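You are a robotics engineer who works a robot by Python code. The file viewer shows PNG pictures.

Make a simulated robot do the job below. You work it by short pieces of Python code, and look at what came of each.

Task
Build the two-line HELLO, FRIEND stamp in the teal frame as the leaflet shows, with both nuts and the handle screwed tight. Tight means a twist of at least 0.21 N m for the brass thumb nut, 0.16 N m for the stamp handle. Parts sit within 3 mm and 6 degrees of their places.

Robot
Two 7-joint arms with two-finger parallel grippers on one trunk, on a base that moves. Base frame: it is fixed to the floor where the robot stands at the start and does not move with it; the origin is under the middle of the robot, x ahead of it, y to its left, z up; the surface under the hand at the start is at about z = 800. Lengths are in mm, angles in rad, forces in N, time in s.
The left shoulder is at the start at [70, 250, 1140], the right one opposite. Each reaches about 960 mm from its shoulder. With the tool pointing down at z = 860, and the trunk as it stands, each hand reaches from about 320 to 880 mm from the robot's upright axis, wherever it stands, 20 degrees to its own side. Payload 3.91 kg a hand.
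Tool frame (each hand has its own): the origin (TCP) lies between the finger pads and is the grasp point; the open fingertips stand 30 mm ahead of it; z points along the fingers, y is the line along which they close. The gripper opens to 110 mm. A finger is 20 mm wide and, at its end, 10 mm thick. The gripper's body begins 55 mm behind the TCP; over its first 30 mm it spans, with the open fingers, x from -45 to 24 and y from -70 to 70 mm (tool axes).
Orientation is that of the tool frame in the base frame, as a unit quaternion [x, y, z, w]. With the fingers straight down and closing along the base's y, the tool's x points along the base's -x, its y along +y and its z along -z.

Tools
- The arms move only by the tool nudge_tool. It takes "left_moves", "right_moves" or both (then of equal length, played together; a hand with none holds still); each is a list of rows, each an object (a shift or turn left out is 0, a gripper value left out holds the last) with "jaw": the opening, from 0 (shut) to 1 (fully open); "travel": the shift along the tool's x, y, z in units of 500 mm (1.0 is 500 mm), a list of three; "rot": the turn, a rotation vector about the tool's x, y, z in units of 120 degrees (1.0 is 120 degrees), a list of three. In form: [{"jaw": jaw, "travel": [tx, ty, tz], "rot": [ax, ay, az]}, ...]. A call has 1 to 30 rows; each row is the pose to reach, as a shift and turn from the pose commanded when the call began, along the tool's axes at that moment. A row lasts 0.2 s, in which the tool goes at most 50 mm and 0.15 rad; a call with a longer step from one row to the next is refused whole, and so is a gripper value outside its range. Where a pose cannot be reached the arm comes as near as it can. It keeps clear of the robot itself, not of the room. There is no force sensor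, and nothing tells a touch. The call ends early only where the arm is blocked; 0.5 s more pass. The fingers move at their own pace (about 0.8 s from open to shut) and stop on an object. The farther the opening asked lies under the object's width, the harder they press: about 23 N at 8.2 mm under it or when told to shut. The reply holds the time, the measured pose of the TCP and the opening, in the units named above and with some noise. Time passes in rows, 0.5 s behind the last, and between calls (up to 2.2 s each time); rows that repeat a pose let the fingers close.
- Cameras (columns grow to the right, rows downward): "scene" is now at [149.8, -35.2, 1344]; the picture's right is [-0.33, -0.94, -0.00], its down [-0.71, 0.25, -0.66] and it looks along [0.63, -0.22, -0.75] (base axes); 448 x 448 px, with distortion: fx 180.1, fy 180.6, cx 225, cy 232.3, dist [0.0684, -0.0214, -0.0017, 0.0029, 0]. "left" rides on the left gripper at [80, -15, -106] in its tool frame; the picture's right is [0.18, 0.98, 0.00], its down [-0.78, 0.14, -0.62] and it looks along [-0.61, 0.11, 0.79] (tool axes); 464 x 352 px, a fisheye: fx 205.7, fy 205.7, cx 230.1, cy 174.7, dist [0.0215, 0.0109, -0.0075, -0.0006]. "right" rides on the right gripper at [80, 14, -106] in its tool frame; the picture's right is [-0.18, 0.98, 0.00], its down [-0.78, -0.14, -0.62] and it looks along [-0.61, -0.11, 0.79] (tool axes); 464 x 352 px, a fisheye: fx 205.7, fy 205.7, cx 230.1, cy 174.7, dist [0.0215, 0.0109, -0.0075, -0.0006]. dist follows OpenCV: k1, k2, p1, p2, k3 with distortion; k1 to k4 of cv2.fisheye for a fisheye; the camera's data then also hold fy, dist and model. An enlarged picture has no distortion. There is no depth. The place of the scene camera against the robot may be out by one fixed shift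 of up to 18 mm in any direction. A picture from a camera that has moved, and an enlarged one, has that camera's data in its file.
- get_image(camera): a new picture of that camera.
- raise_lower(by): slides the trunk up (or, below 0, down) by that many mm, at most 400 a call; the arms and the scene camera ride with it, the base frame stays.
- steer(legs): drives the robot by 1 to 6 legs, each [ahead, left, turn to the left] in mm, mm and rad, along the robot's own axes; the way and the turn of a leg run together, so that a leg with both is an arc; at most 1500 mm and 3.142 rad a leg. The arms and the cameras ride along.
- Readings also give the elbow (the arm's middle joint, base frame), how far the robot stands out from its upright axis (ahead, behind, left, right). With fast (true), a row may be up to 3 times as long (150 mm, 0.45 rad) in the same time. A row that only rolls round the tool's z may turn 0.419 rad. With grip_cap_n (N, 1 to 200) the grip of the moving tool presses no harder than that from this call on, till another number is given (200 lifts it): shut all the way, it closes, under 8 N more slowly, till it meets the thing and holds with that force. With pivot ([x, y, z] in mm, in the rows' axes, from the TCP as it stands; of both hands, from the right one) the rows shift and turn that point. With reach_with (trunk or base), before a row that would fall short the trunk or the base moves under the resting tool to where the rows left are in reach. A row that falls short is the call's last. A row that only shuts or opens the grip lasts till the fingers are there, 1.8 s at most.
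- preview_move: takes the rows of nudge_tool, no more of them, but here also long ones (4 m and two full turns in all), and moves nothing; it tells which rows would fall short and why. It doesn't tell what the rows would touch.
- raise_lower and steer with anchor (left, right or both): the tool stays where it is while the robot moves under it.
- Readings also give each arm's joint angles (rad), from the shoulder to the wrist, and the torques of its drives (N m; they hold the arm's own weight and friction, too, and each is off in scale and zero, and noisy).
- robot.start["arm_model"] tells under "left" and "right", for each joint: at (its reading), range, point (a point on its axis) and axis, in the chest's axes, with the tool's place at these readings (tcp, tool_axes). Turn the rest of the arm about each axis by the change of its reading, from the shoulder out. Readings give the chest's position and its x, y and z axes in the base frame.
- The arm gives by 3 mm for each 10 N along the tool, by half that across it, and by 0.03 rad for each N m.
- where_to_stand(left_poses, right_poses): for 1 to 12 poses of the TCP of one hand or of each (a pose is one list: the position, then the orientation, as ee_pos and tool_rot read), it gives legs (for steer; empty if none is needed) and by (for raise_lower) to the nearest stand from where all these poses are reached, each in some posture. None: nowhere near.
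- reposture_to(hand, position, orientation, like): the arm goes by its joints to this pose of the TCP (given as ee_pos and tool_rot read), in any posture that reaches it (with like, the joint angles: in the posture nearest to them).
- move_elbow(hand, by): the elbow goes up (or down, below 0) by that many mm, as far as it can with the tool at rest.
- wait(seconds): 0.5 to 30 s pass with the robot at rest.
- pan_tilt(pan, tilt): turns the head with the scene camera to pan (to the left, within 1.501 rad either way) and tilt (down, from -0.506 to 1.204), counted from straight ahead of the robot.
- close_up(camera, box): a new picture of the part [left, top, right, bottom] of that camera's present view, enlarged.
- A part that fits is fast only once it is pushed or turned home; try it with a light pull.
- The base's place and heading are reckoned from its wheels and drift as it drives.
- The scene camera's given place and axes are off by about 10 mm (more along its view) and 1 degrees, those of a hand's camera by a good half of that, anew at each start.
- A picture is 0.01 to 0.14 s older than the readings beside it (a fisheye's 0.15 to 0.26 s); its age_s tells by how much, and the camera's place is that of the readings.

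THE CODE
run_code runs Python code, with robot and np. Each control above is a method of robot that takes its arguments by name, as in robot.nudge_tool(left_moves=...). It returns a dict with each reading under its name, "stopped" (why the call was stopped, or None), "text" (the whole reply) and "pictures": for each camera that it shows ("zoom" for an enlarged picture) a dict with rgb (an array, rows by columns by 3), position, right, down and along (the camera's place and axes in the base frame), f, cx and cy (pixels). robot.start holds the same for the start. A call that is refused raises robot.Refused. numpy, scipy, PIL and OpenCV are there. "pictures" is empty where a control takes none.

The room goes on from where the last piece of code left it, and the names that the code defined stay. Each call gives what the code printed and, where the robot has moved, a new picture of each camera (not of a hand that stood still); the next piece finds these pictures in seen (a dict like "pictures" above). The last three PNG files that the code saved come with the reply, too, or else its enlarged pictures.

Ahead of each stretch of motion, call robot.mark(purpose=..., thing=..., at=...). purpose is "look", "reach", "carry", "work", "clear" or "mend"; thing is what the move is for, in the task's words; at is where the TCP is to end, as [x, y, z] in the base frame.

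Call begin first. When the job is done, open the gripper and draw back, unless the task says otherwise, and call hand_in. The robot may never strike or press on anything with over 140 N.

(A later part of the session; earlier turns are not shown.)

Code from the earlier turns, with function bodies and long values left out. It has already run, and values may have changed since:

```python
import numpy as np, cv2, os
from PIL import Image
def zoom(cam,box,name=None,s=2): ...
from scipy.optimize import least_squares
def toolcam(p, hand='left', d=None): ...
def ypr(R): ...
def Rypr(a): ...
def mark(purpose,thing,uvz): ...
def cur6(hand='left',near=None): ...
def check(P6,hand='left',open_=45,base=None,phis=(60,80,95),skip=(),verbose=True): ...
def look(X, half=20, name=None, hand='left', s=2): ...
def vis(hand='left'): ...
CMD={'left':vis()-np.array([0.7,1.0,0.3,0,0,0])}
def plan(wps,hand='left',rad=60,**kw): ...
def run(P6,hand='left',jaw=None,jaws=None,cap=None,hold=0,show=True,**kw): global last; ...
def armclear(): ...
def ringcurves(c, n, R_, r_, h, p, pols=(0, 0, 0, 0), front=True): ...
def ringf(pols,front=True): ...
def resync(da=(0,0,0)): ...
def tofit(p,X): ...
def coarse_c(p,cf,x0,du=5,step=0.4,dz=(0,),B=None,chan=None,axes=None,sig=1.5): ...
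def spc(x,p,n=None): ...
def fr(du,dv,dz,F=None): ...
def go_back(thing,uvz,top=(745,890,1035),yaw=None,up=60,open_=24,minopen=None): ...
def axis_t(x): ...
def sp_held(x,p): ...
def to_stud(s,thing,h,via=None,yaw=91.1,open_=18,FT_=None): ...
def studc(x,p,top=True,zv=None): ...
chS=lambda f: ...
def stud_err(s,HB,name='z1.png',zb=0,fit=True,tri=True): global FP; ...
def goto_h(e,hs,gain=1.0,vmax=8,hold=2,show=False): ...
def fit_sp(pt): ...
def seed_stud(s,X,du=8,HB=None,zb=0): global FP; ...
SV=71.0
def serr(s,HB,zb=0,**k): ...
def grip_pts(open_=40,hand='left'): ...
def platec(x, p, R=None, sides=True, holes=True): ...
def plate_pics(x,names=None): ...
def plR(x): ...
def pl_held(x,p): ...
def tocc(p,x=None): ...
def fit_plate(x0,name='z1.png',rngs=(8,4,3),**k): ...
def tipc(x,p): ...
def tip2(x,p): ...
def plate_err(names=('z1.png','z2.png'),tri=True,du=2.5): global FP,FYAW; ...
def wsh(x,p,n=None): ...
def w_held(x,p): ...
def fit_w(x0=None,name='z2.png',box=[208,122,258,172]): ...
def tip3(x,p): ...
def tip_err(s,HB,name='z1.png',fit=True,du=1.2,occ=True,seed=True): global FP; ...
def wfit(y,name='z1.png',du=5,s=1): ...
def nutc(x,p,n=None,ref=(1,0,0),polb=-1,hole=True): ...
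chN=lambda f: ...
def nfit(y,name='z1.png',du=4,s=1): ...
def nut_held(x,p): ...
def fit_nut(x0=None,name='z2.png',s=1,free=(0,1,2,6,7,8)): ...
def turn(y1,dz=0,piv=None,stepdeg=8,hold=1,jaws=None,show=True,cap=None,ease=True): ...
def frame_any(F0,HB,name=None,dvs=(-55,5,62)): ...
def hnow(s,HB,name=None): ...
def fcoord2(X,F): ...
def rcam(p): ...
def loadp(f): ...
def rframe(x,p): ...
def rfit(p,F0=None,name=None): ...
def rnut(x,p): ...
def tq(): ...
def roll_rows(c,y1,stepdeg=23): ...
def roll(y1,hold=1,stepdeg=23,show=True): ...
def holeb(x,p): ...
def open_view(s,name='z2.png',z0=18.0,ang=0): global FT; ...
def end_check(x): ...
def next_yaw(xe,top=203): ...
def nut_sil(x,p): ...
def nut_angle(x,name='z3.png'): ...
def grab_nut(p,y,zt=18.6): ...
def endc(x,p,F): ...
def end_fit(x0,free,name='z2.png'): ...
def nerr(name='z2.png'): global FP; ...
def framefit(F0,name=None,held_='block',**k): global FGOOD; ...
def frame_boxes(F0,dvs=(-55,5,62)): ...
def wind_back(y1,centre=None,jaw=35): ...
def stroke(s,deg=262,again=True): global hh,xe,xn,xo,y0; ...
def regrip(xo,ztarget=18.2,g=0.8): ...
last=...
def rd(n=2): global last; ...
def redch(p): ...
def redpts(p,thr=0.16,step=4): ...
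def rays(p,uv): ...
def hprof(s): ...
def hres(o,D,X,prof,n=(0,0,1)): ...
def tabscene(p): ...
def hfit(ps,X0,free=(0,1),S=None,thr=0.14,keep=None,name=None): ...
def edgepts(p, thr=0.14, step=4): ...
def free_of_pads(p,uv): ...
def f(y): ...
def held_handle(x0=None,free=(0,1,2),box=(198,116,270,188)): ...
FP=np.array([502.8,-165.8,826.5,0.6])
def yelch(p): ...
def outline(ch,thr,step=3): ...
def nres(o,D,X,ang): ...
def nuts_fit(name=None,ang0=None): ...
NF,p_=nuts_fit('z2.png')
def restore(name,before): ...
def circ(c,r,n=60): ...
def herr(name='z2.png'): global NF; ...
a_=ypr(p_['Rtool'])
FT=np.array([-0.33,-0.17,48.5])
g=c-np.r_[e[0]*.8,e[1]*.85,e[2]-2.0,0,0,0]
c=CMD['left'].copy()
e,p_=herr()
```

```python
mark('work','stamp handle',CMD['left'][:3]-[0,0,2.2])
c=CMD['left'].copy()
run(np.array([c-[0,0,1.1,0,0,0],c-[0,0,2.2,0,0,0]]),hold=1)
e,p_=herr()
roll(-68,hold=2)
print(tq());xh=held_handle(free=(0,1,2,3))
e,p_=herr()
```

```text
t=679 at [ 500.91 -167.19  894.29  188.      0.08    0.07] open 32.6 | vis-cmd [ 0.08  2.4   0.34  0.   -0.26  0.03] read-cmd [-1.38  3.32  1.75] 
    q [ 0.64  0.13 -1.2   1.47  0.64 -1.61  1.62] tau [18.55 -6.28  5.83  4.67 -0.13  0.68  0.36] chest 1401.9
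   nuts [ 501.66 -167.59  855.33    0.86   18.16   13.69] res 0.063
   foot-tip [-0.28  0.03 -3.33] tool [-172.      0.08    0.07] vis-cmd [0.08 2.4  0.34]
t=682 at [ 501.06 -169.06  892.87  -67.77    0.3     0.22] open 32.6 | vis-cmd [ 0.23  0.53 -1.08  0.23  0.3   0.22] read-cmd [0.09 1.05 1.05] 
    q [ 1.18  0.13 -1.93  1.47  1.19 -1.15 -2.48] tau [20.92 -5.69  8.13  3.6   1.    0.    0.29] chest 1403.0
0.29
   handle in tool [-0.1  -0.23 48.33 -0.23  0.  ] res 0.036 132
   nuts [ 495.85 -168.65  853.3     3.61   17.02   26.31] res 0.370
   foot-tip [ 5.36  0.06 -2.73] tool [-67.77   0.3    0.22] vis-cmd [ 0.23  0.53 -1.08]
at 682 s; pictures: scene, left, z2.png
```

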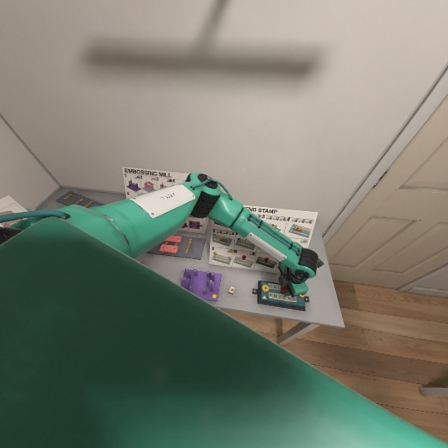

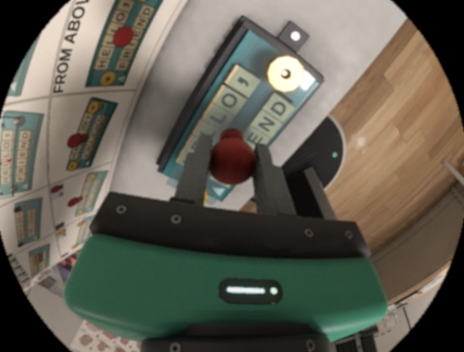

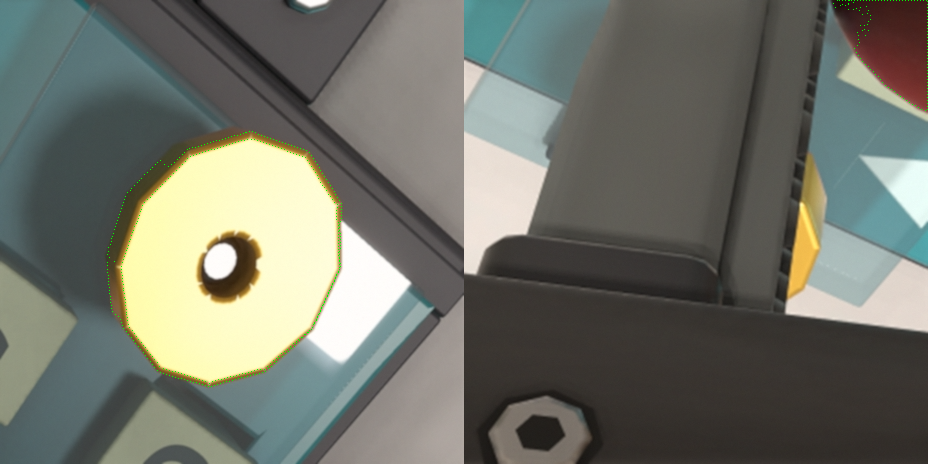

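```python
NF=np.array([501.66,-167.59,855.33,0.86,18.16,13.69]);FP=np.array([501.66,-167.59,828.3,0.7])
def one_nut(s=-1):
    p=look(fr(0,s*SV,23),24);uv=outline(yelch(p),0.13);D=rays(p,uv);X0=fr(0,s*SV,27)
    so=least_squares(lambda y:nres(p['position'],D,y[:3],y[3]),[*X0,NF[4 if s<0 else 5]],loss='cauchy',f_scale=0.15,jac='3-point')
    d=so.x[:3]-p['ttool'];print('   nut-tool',d,so.x[3],'res %.3f'%np.median(np.abs(so.fun)),'vis',p['ttool']);return d,p
d0,pa=one_nut()
mark('work','stamp handle',CMD['left'][:3]+[0,0,4])
c=CMD['left'].copy()
run(np.array([c+[0,0,2,0,0,0],c+[0,0,4,0,0,0]]),hold=2)
d1,pb=one_nut();xh=held_handle(free=(0,1,2,3))
```

```text
nut-tool [ -0.46 -70.48 -38.69] 17.03777515657492 res 0.062 vis [ 501.06 -169.06  892.87]
t=683 at [ 501.03 -168.36  893.01  -67.83    0.39    0.14] open 32.6 | vis-cmd [ 0.2   1.23 -4.94  0.17  0.39  0.14] read-cmd [ 0.11  1.69 -2.85] 
    q [ 1.18  0.13 -1.93  1.47  1.19 -1.15 -2.49] tau [24.68 -5.68 10.26  3.69  0.63  0.04  0.41] chest 1403.0
   nut-tool [  0.59 -70.54 -38.25] 17.869291844413134 res 0.061 vis [ 501.03 -168.36  893.01]
   handle in tool [ 0.06 -0.25 48.26 -0.44  0.  ] res 0.046 132
at 683 s; pictures: scene, 2959_zoom.png, 2964_zoom.png, 2965_zoom.png
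```

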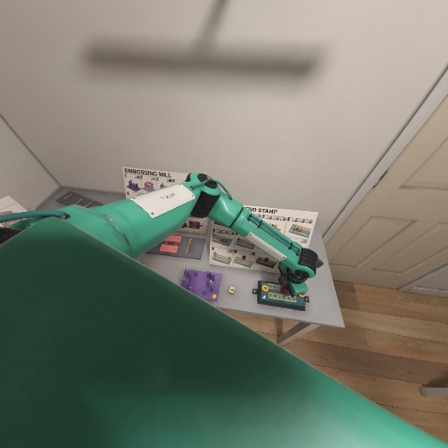

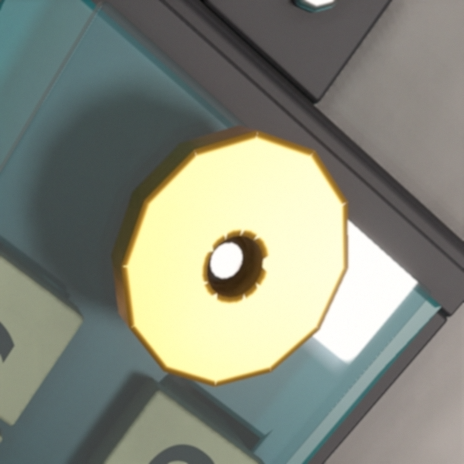

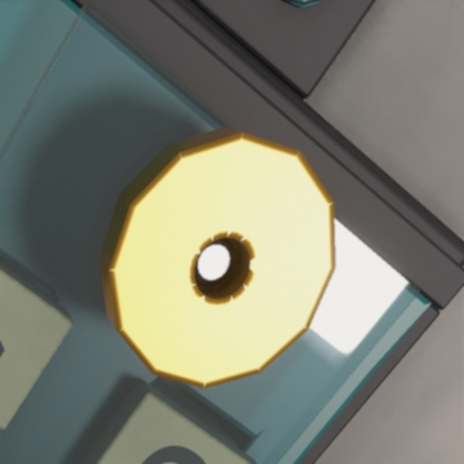

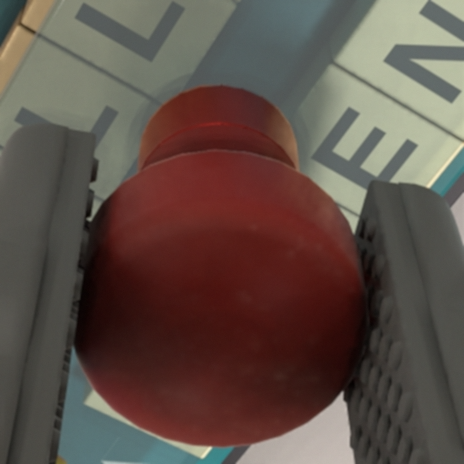

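```python
mark('work','stamp handle',CMD['left'][:3]-[0,0,3])
def hwind(y1,dz=0,jaw=41):
    c=CMD['left'].copy();c[2]+=dz;P=[c,c] if abs(dz)>1.5 else [c];J=[None,jaw] if abs(dz)>1.5 else [jaw]
    R_=roll_rows(c,y1);run(np.array(P+R_),jaws=J+[None]*len(R_),hold=2,show=False)
def hview():
    global FT
    x=held_handle(free=(0,1,2));FT=x[:3].copy();e,p_=herr();return x,e
hwind(190,dz=-3.0)
xh,e=hview();print(CMD['left'],armclear())
```

```text
handle in tool [-0.4   0.12 47.53  0.    0.  ] res 0.073 214
   nuts [ 498.43 -167.8   856.13    1.33   18.64   14.45] res 0.063
   foot-tip [-0.42  0.32 -4.28] tool [-169.79   -0.1    -0.45] vis-cmd [-3.09  1.76 -1.77]
[ 500.83 -169.59  894.95  190.      0.      0.  ] ((np.float64(116.5), 'purple'), (np.float64(111.43972282862593), 'hello'))
at 687 s; pictures: scene, left, z2.png
```

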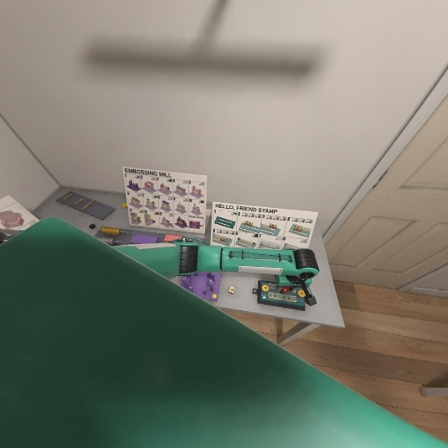

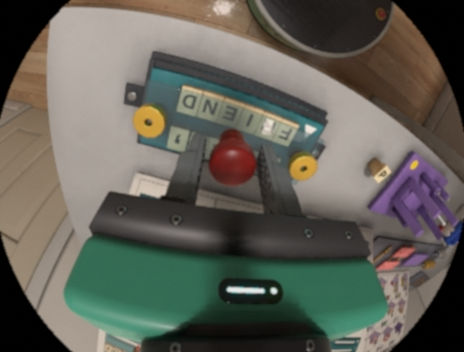

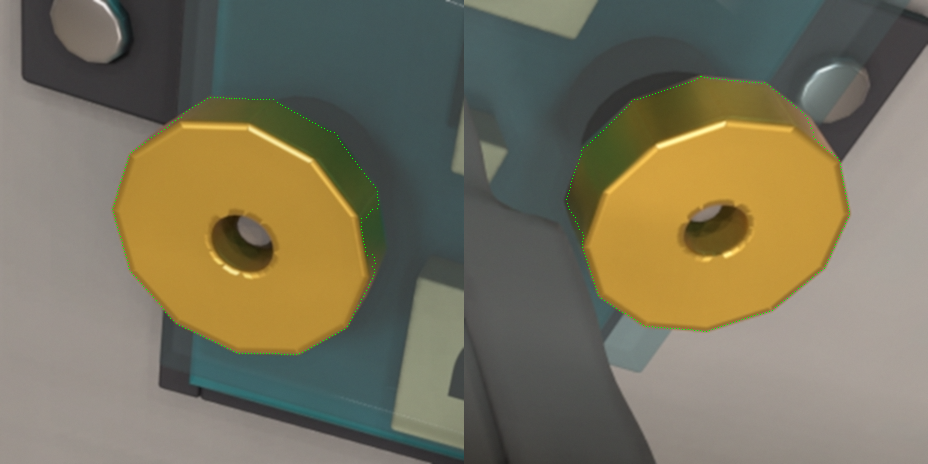

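```python
def hgrip(x,zt=48.3,g=0.8):
    c=CMD['left'].copy();c[:3]+=Rypr(c[3:])@np.array([(x[0]+0.3)*g,(x[1]+0.15)*g,np.clip(x[2]-zt,-2,2)*0.7]);run([c,c],jaws=[None,0],show=False);print('   grip',last['left_opening'])
def hstroke(y1=-88):
    global xh,e
    hgrip(xh);roll(y1,hold=1,show=False);t=tq();print('   end tq',t,'vis-cmd',(vis()-CMD['left']),last['left_joint torques'][4:],last['left_opening'])
    if t<0.2: return False
    hwind(190);xh,e=hview();return True
mark('work','stamp handle',CMD['left'][:3])
ok=hstroke()
if ok: ok=hstroke()
print(CMD['left'])
```

```text
grip 32.2
   end tq 0.42 vis-cmd [-0.79  0.55 -3.86 -0.1   0.29 -0.09] [0.74, 0.06, 0.42] 32.2
   handle in tool [-0.21  1.88 49.24  0.    0.  ] res 0.066 203
   nuts [ 499.62 -167.89  854.01    0.94   18.21   13.72] res 0.060
   foot-tip [-0.42  0.22 -5.01] tool [-169.82   -0.53   -0.24] vis-cmd [-1.12 -0.13 -3.46]
   grip 32.4
   end tq 0.51 vis-cmd [-0.22 -0.73 -3.58 -0.08  0.24 -0.05] [0.73, -0.34, 0.51] 32.4
   handle in tool [-0.69 -0.52 49.69  0.    0.  ] res 0.076 223
   nuts [ 500.59 -166.22  854.17    1.44   18.74   14.46] res 0.039
   foot-tip [-0.38  0.31 -5.89] tool [-169.69   -0.36   -0.31] vis-cmd [-0.77  2.25 -3.05]
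[ 500.52 -167.77  894.83  190.      0.      0.  ]
at 702 s; pictures: scene, z2.png
```

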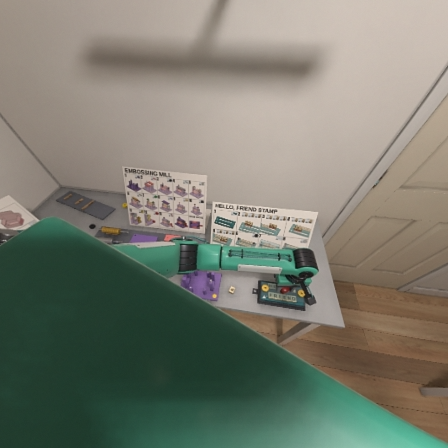

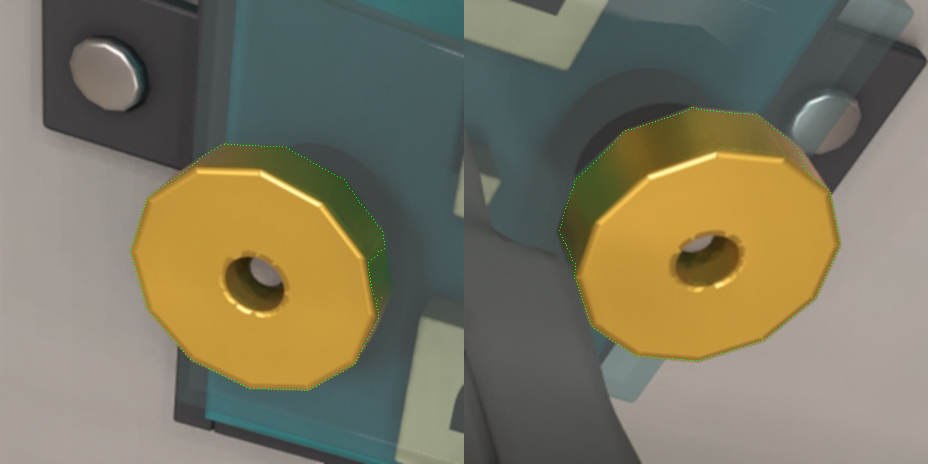

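```python
mark('work','stamp handle',CMD['left'][:3])
ok=hstroke()
if ok and e[2]>-7.1: ok=hstroke()
print(CMD['left'])
pr=zoom('right',[332,80,366,114],'z1.png',2);ps=zoom('scene',[270,278,298,306],'z3.png',2)
```

```text
grip 32.3
   end tq 0.37 vis-cmd [-0.89  2.02 -2.83 -0.08  0.32  0.07] [0.99, -0.29, 0.37] 32.3
   handle in tool [-0.55  0.07 48.33  0.    0.  ] res 0.072 215
   nuts [ 499.97 -167.27  855.42    0.61   17.91   13.51] res 0.059
   foot-tip [-0.42  0.36 -6.45] tool [-169.94   -0.42   -0.35] vis-cmd [-1.52  0.91 -2.75]
   grip 32.4
   end tq 0.45 vis-cmd [-1.83  0.72 -3.16 -0.01  0.5   0.08] [0.95, 0.02, 0.45] 32.4
   handle in tool [ 0.32 -0.64 50.03  0.    0.  ] res 0.088 217
   nuts [ 500.59 -167.43  855.26    1.42   18.92   14.44] res 0.058
   foot-tip [-0.44  0.26 -7.46] tool [-169.93   -0.54   -0.3 ] vis-cmd [-0.22  1.36 -2.21]
[ 501.04 -167.81  893.84  190.      0.      0.  ]
at 717 s; pictures: scene, z2.png, z1.png, z3.png
```

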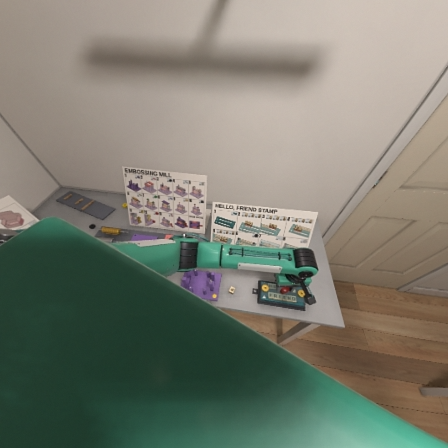

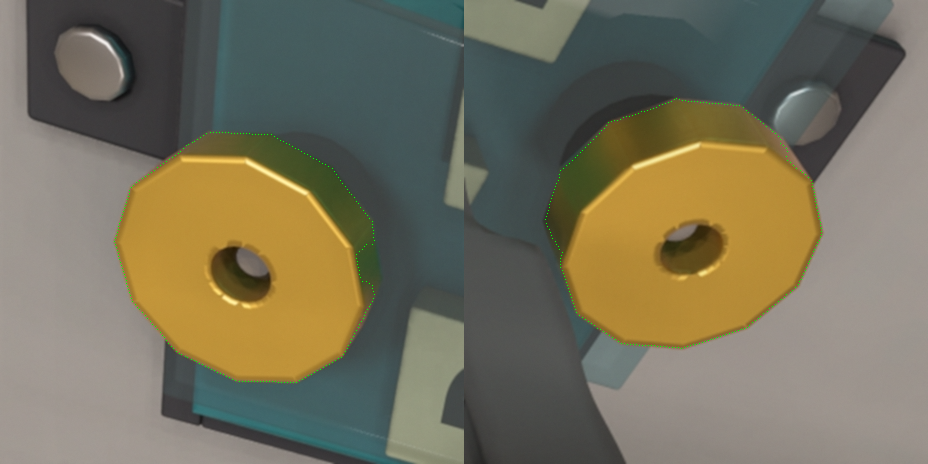

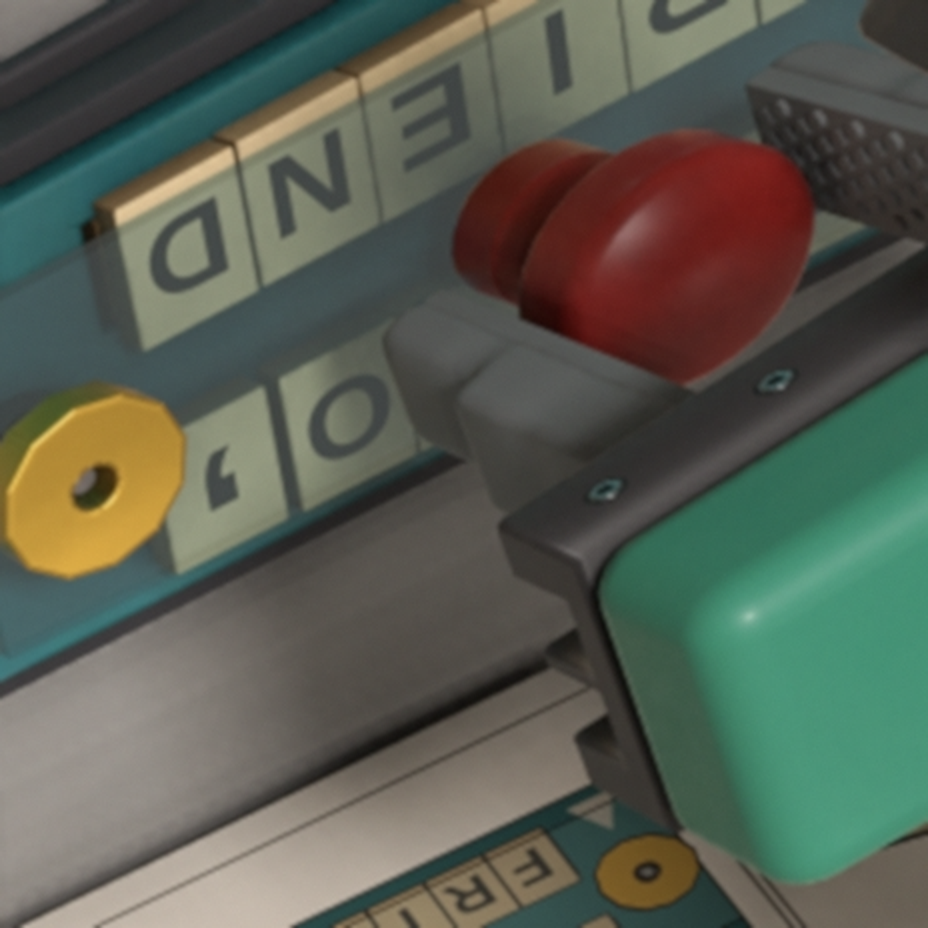

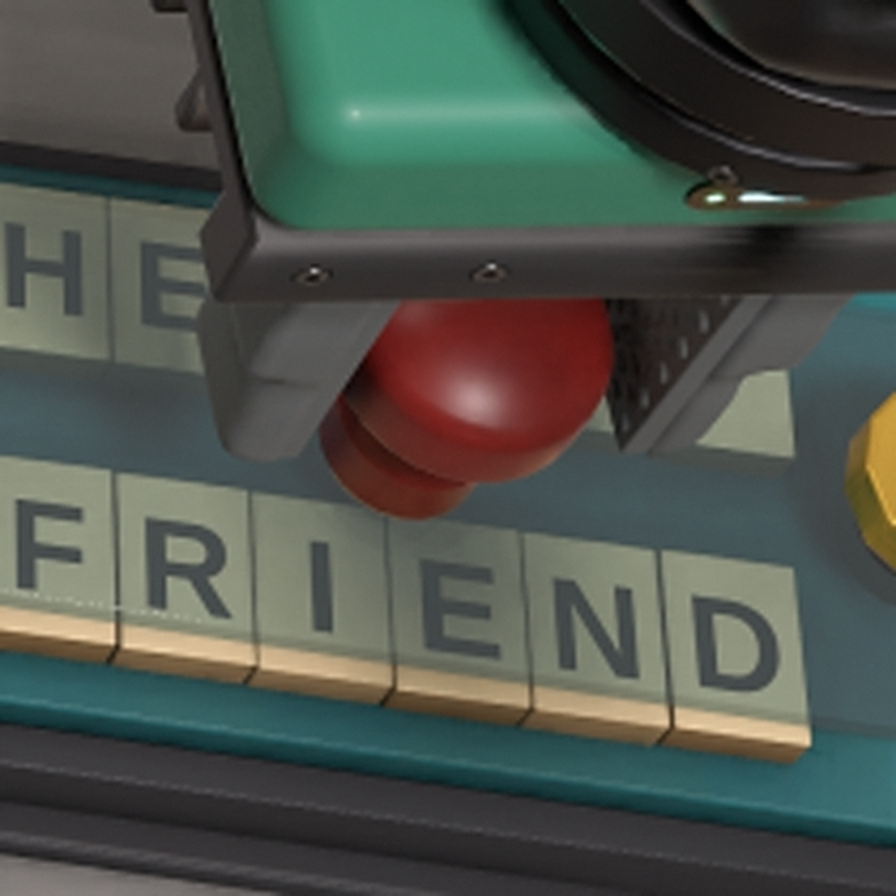

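```python
mark('work','stamp handle',CMD['left'][:3])
hgrip(xh);print(tq());seated=False
for y in (50,-20,-88):
    roll(y,hold=0,show=False);t=tq();print(y,t,round(cur6('left')[3]-y,2),last['left_opening'])
    if t<0.22: seated=True;break
if not seated:
    hwind(190);xh,e=hview()
```

```text
grip 32.2
0.3
50 0.09 0.64 32.4
at 720 s; pictures: scene, left
```

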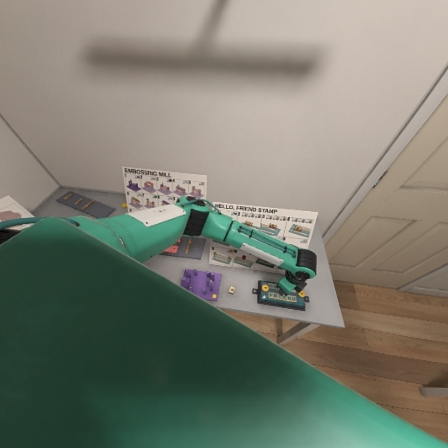

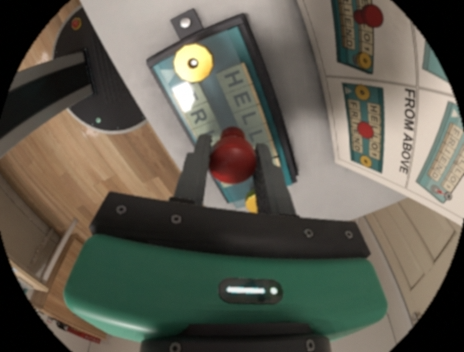

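```python
rd(2)
HA=toolcam(zoom('left',[214,120,250,156]))
Image.fromarray(np.clip(HA['rgb']*1.5,0,255).astype(np.uint8)).resize((928,928),Image.BICUBIC).save('z1.png')
xh=held_handle(free=(0,1,2,3));d,_=one_nut(1);print('foot below nut tops',-d[2]-xh[2])
```

```text
[[ 0.09  0.05  0.06]
 [ 0.64  0.64  0.64]
 [32.4  32.2  32.2 ]]
   handle in tool [ 1.88  0.48 47.81 -1.29  0.  ] res 0.115 127
   nut-tool [  0.45  72.24 -33.37] 13.53757083145796 res 0.033 vis [ 500.29 -167.87  888.99]
foot below nut tops -14.43450989932402
at 721 s; pictures: scene, z1.png
```

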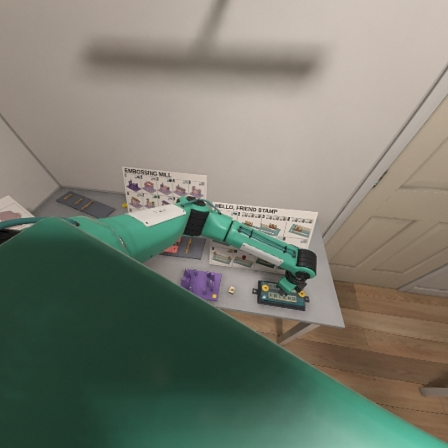

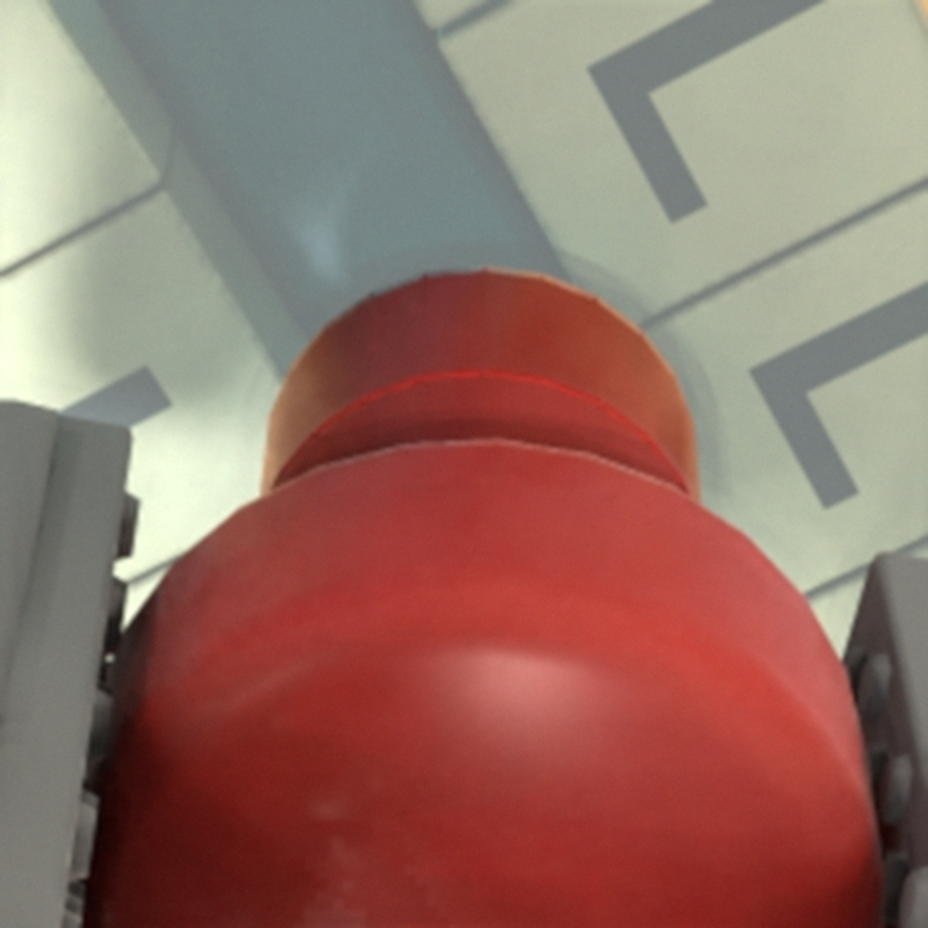

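```python
HELD_PTS=np.zeros((0,4))
c=CMD['left'].copy();g=[440,-40,1030,90,0,0];mark('clear','stamp handle',g[:3])
P=plan([[c[0],c[1],c[2]+75,c[3]],g],rad=35);check(P,open_=70)
run([c],jaw=56,show=False)
run(P,jaws=[None]*3+[110]*(len(P)-3),hold=2)
print(armclear())
ps=zoom('scene',[250,266,314,318],'z1.png',3);pr=zoom('right',[312,55,382,115],'z2.png',3)
p=look(fr(0,0,15),105,'z3.png',s=3)
```

```text
arm clear {60: (192, 'hello'), 80: (192, 'hello'), 95: (184, 'hello')} hand clear (98, 'hello') 
  qmin [ 1.28  0.1  -2.02  1.46  1.23 -1.23 -0.43] qmax [ 1.45  0.42 -1.97  2.09  1.33 -1.08  0.54]
t=724 at [ 438.74  -36.12 1028.17   90.02    0.      0.51] open 109.6 | vis-cmd [-1.26  3.88 -1.83  0.02  0.    0.51] read-cmd [-1.78  3.52  0.6 ] 
    q [ 1.02  0.51 -1.54  2.13  1.04 -1.62  0.38] tau [19.63 -2.42  9.2   3.59  0.05 -0.09  0.35] chest 1402.4
((np.float64(215.82703371878637), 'hello'), (np.float64(153.77551259941922), 'purple'))
at 724 s; pictures: scene, left, z1.png, z2.png, z3.png
```

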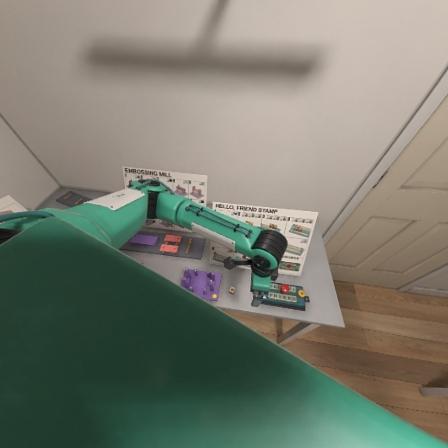

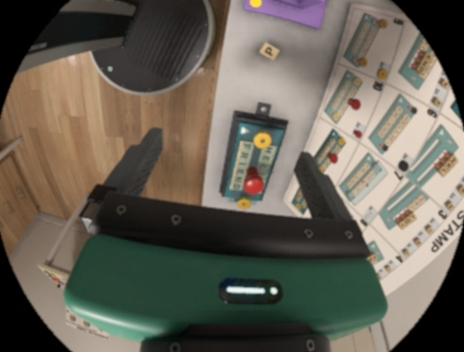

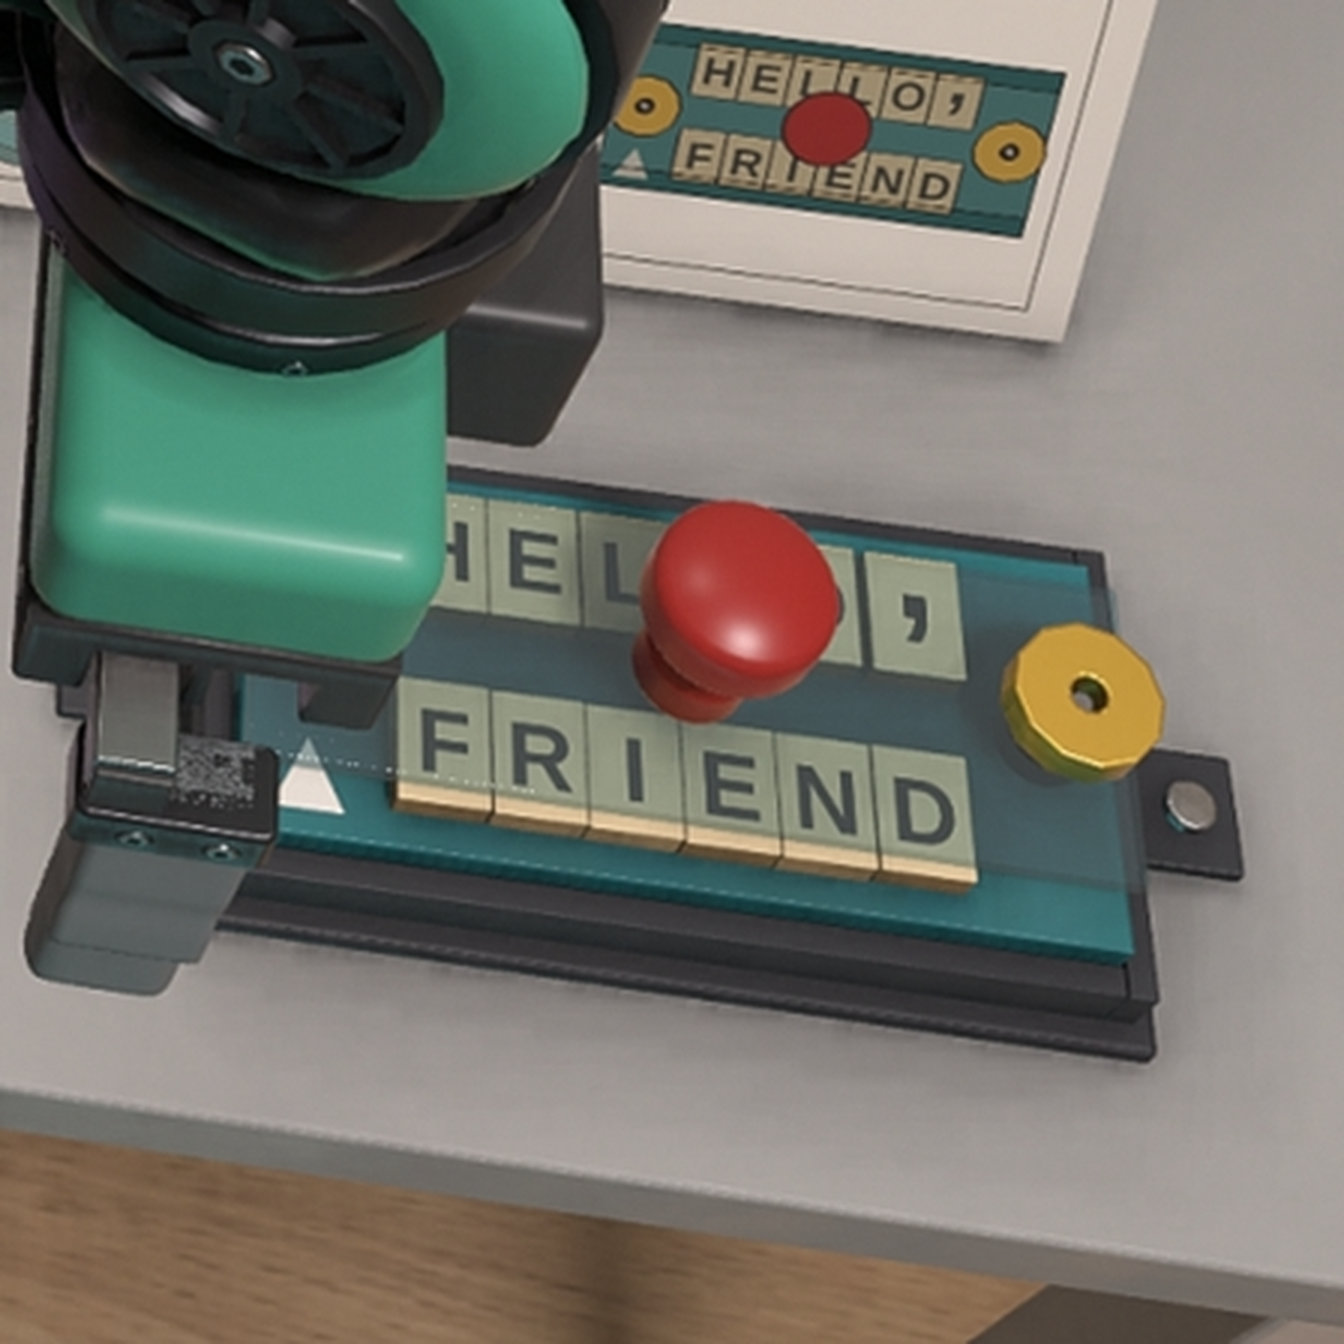

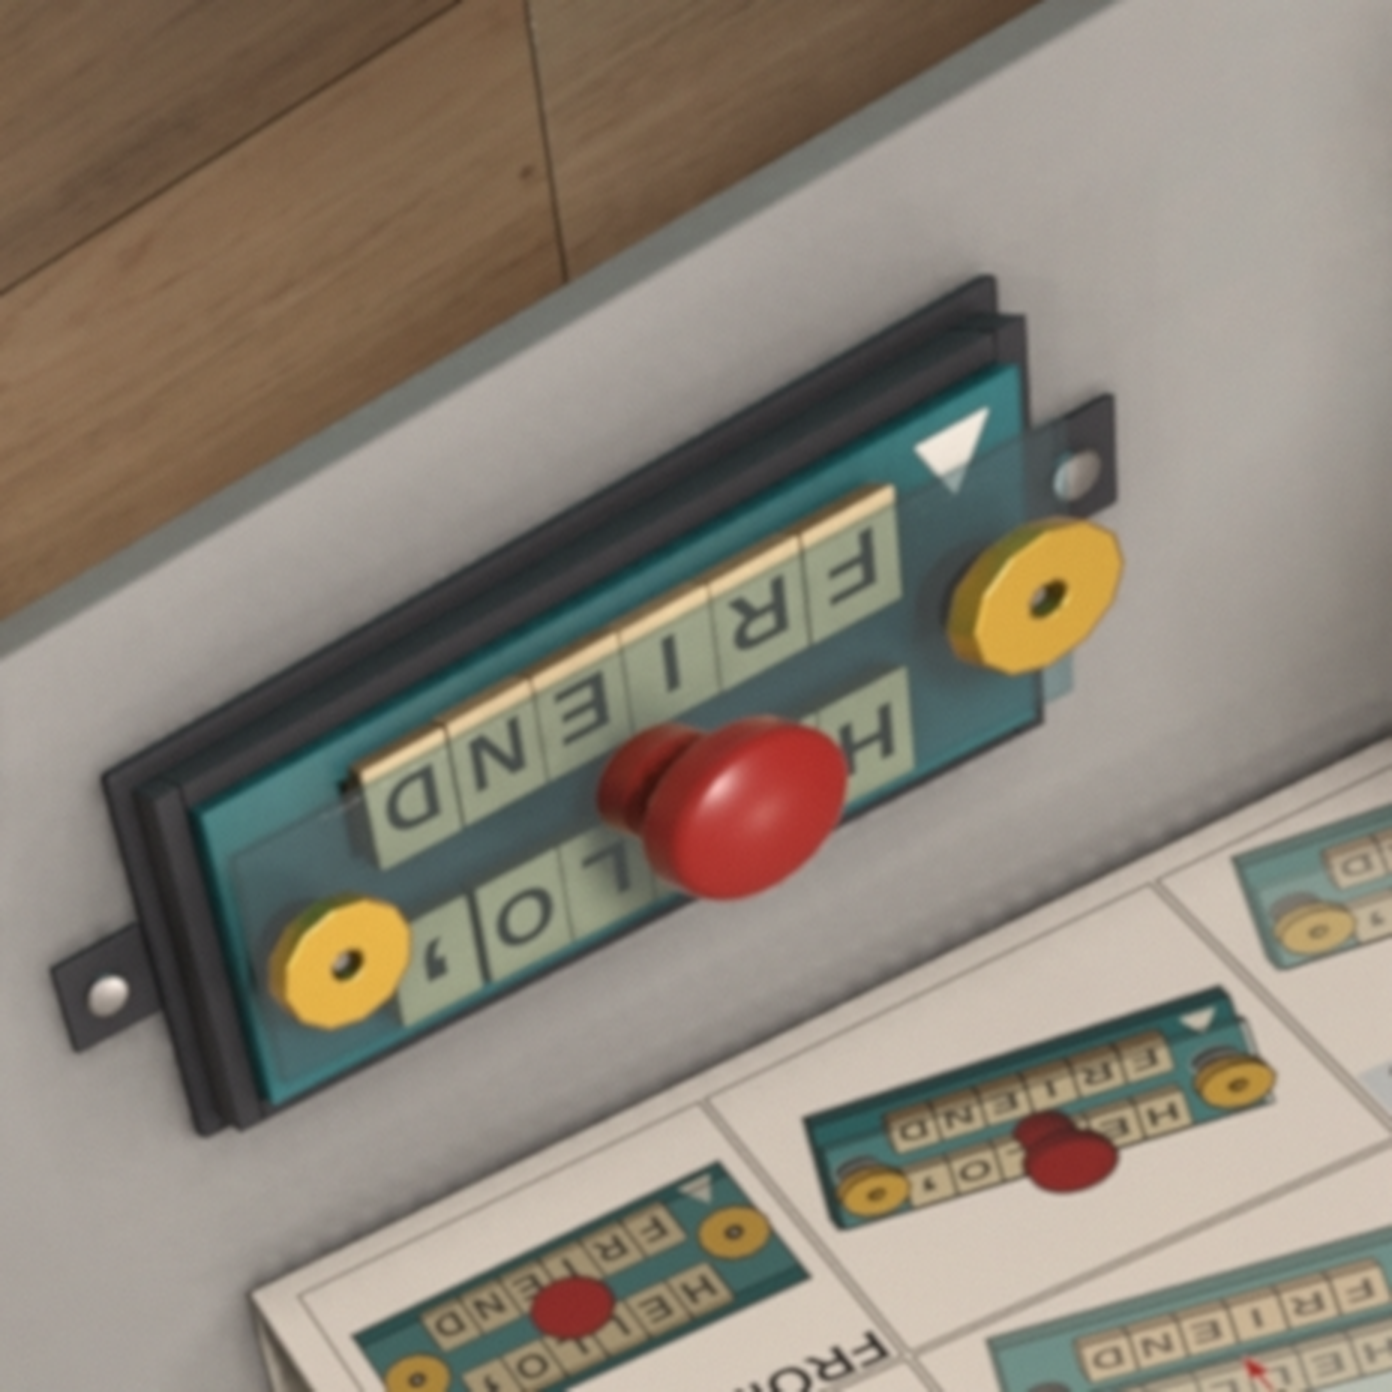

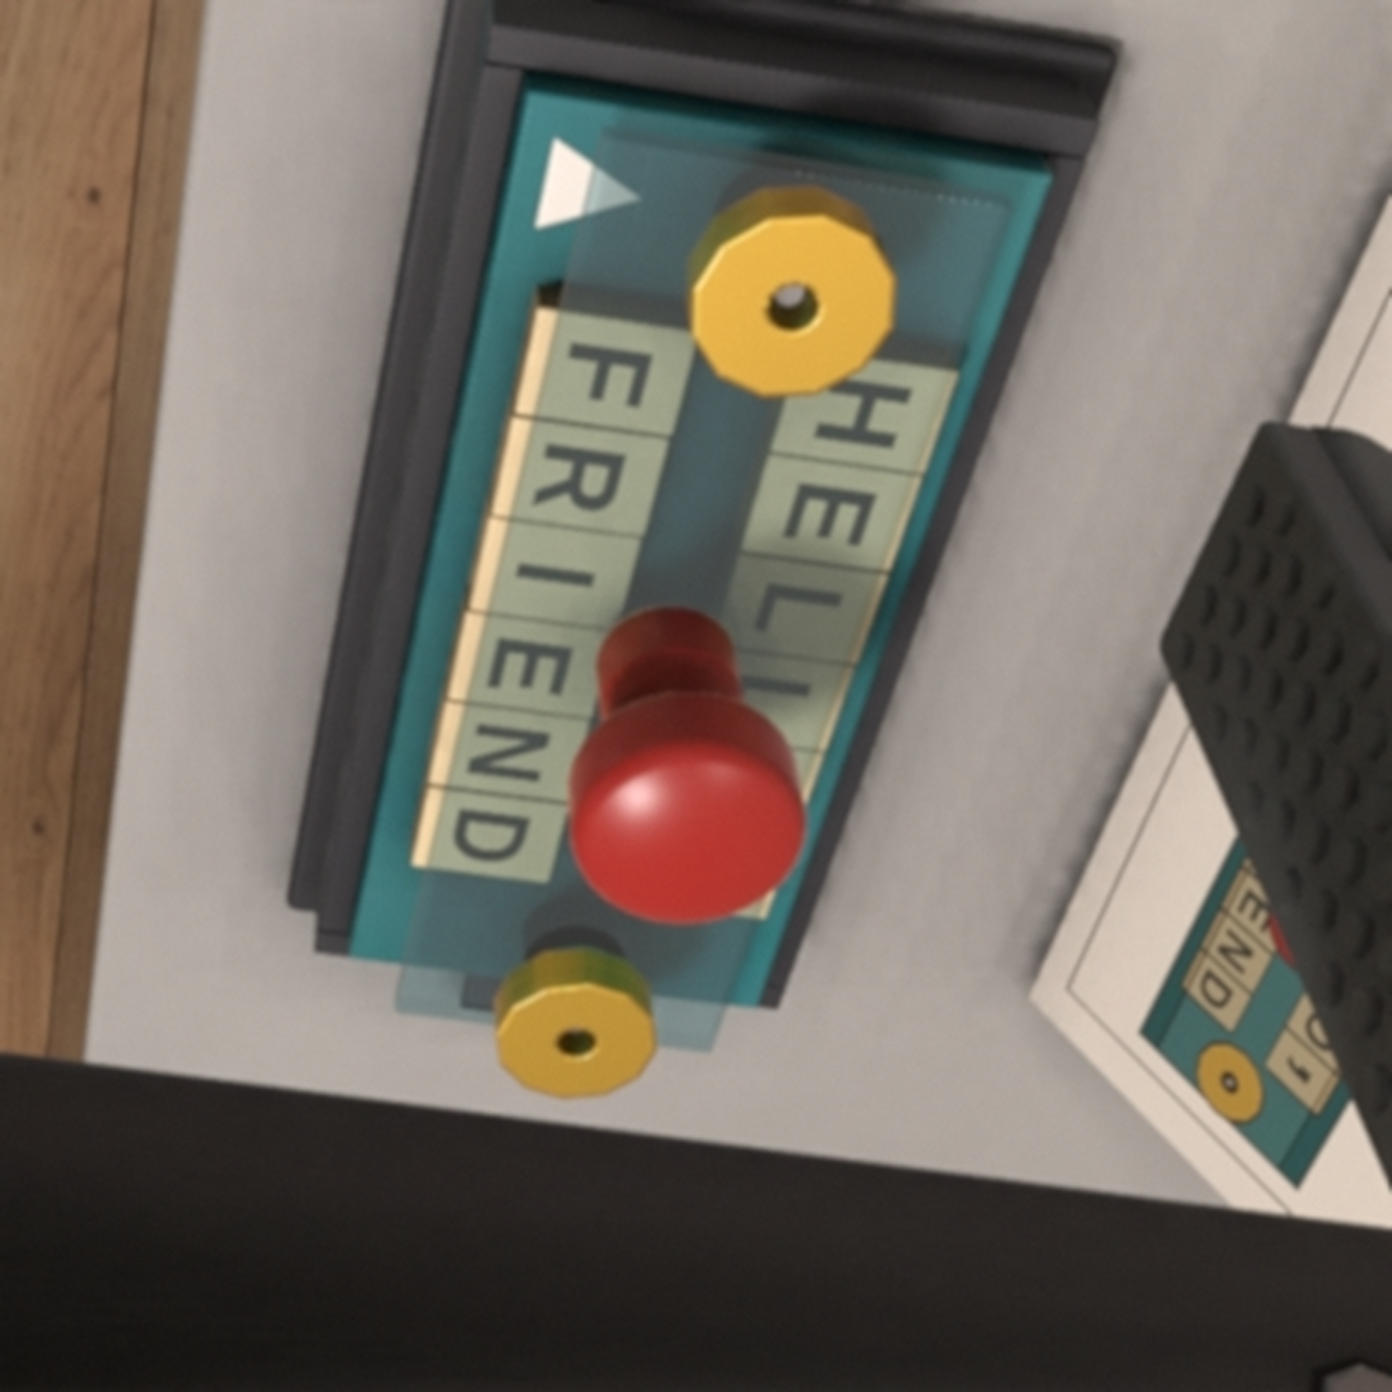

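Request:
hand_in()

```text
Handed in.
```

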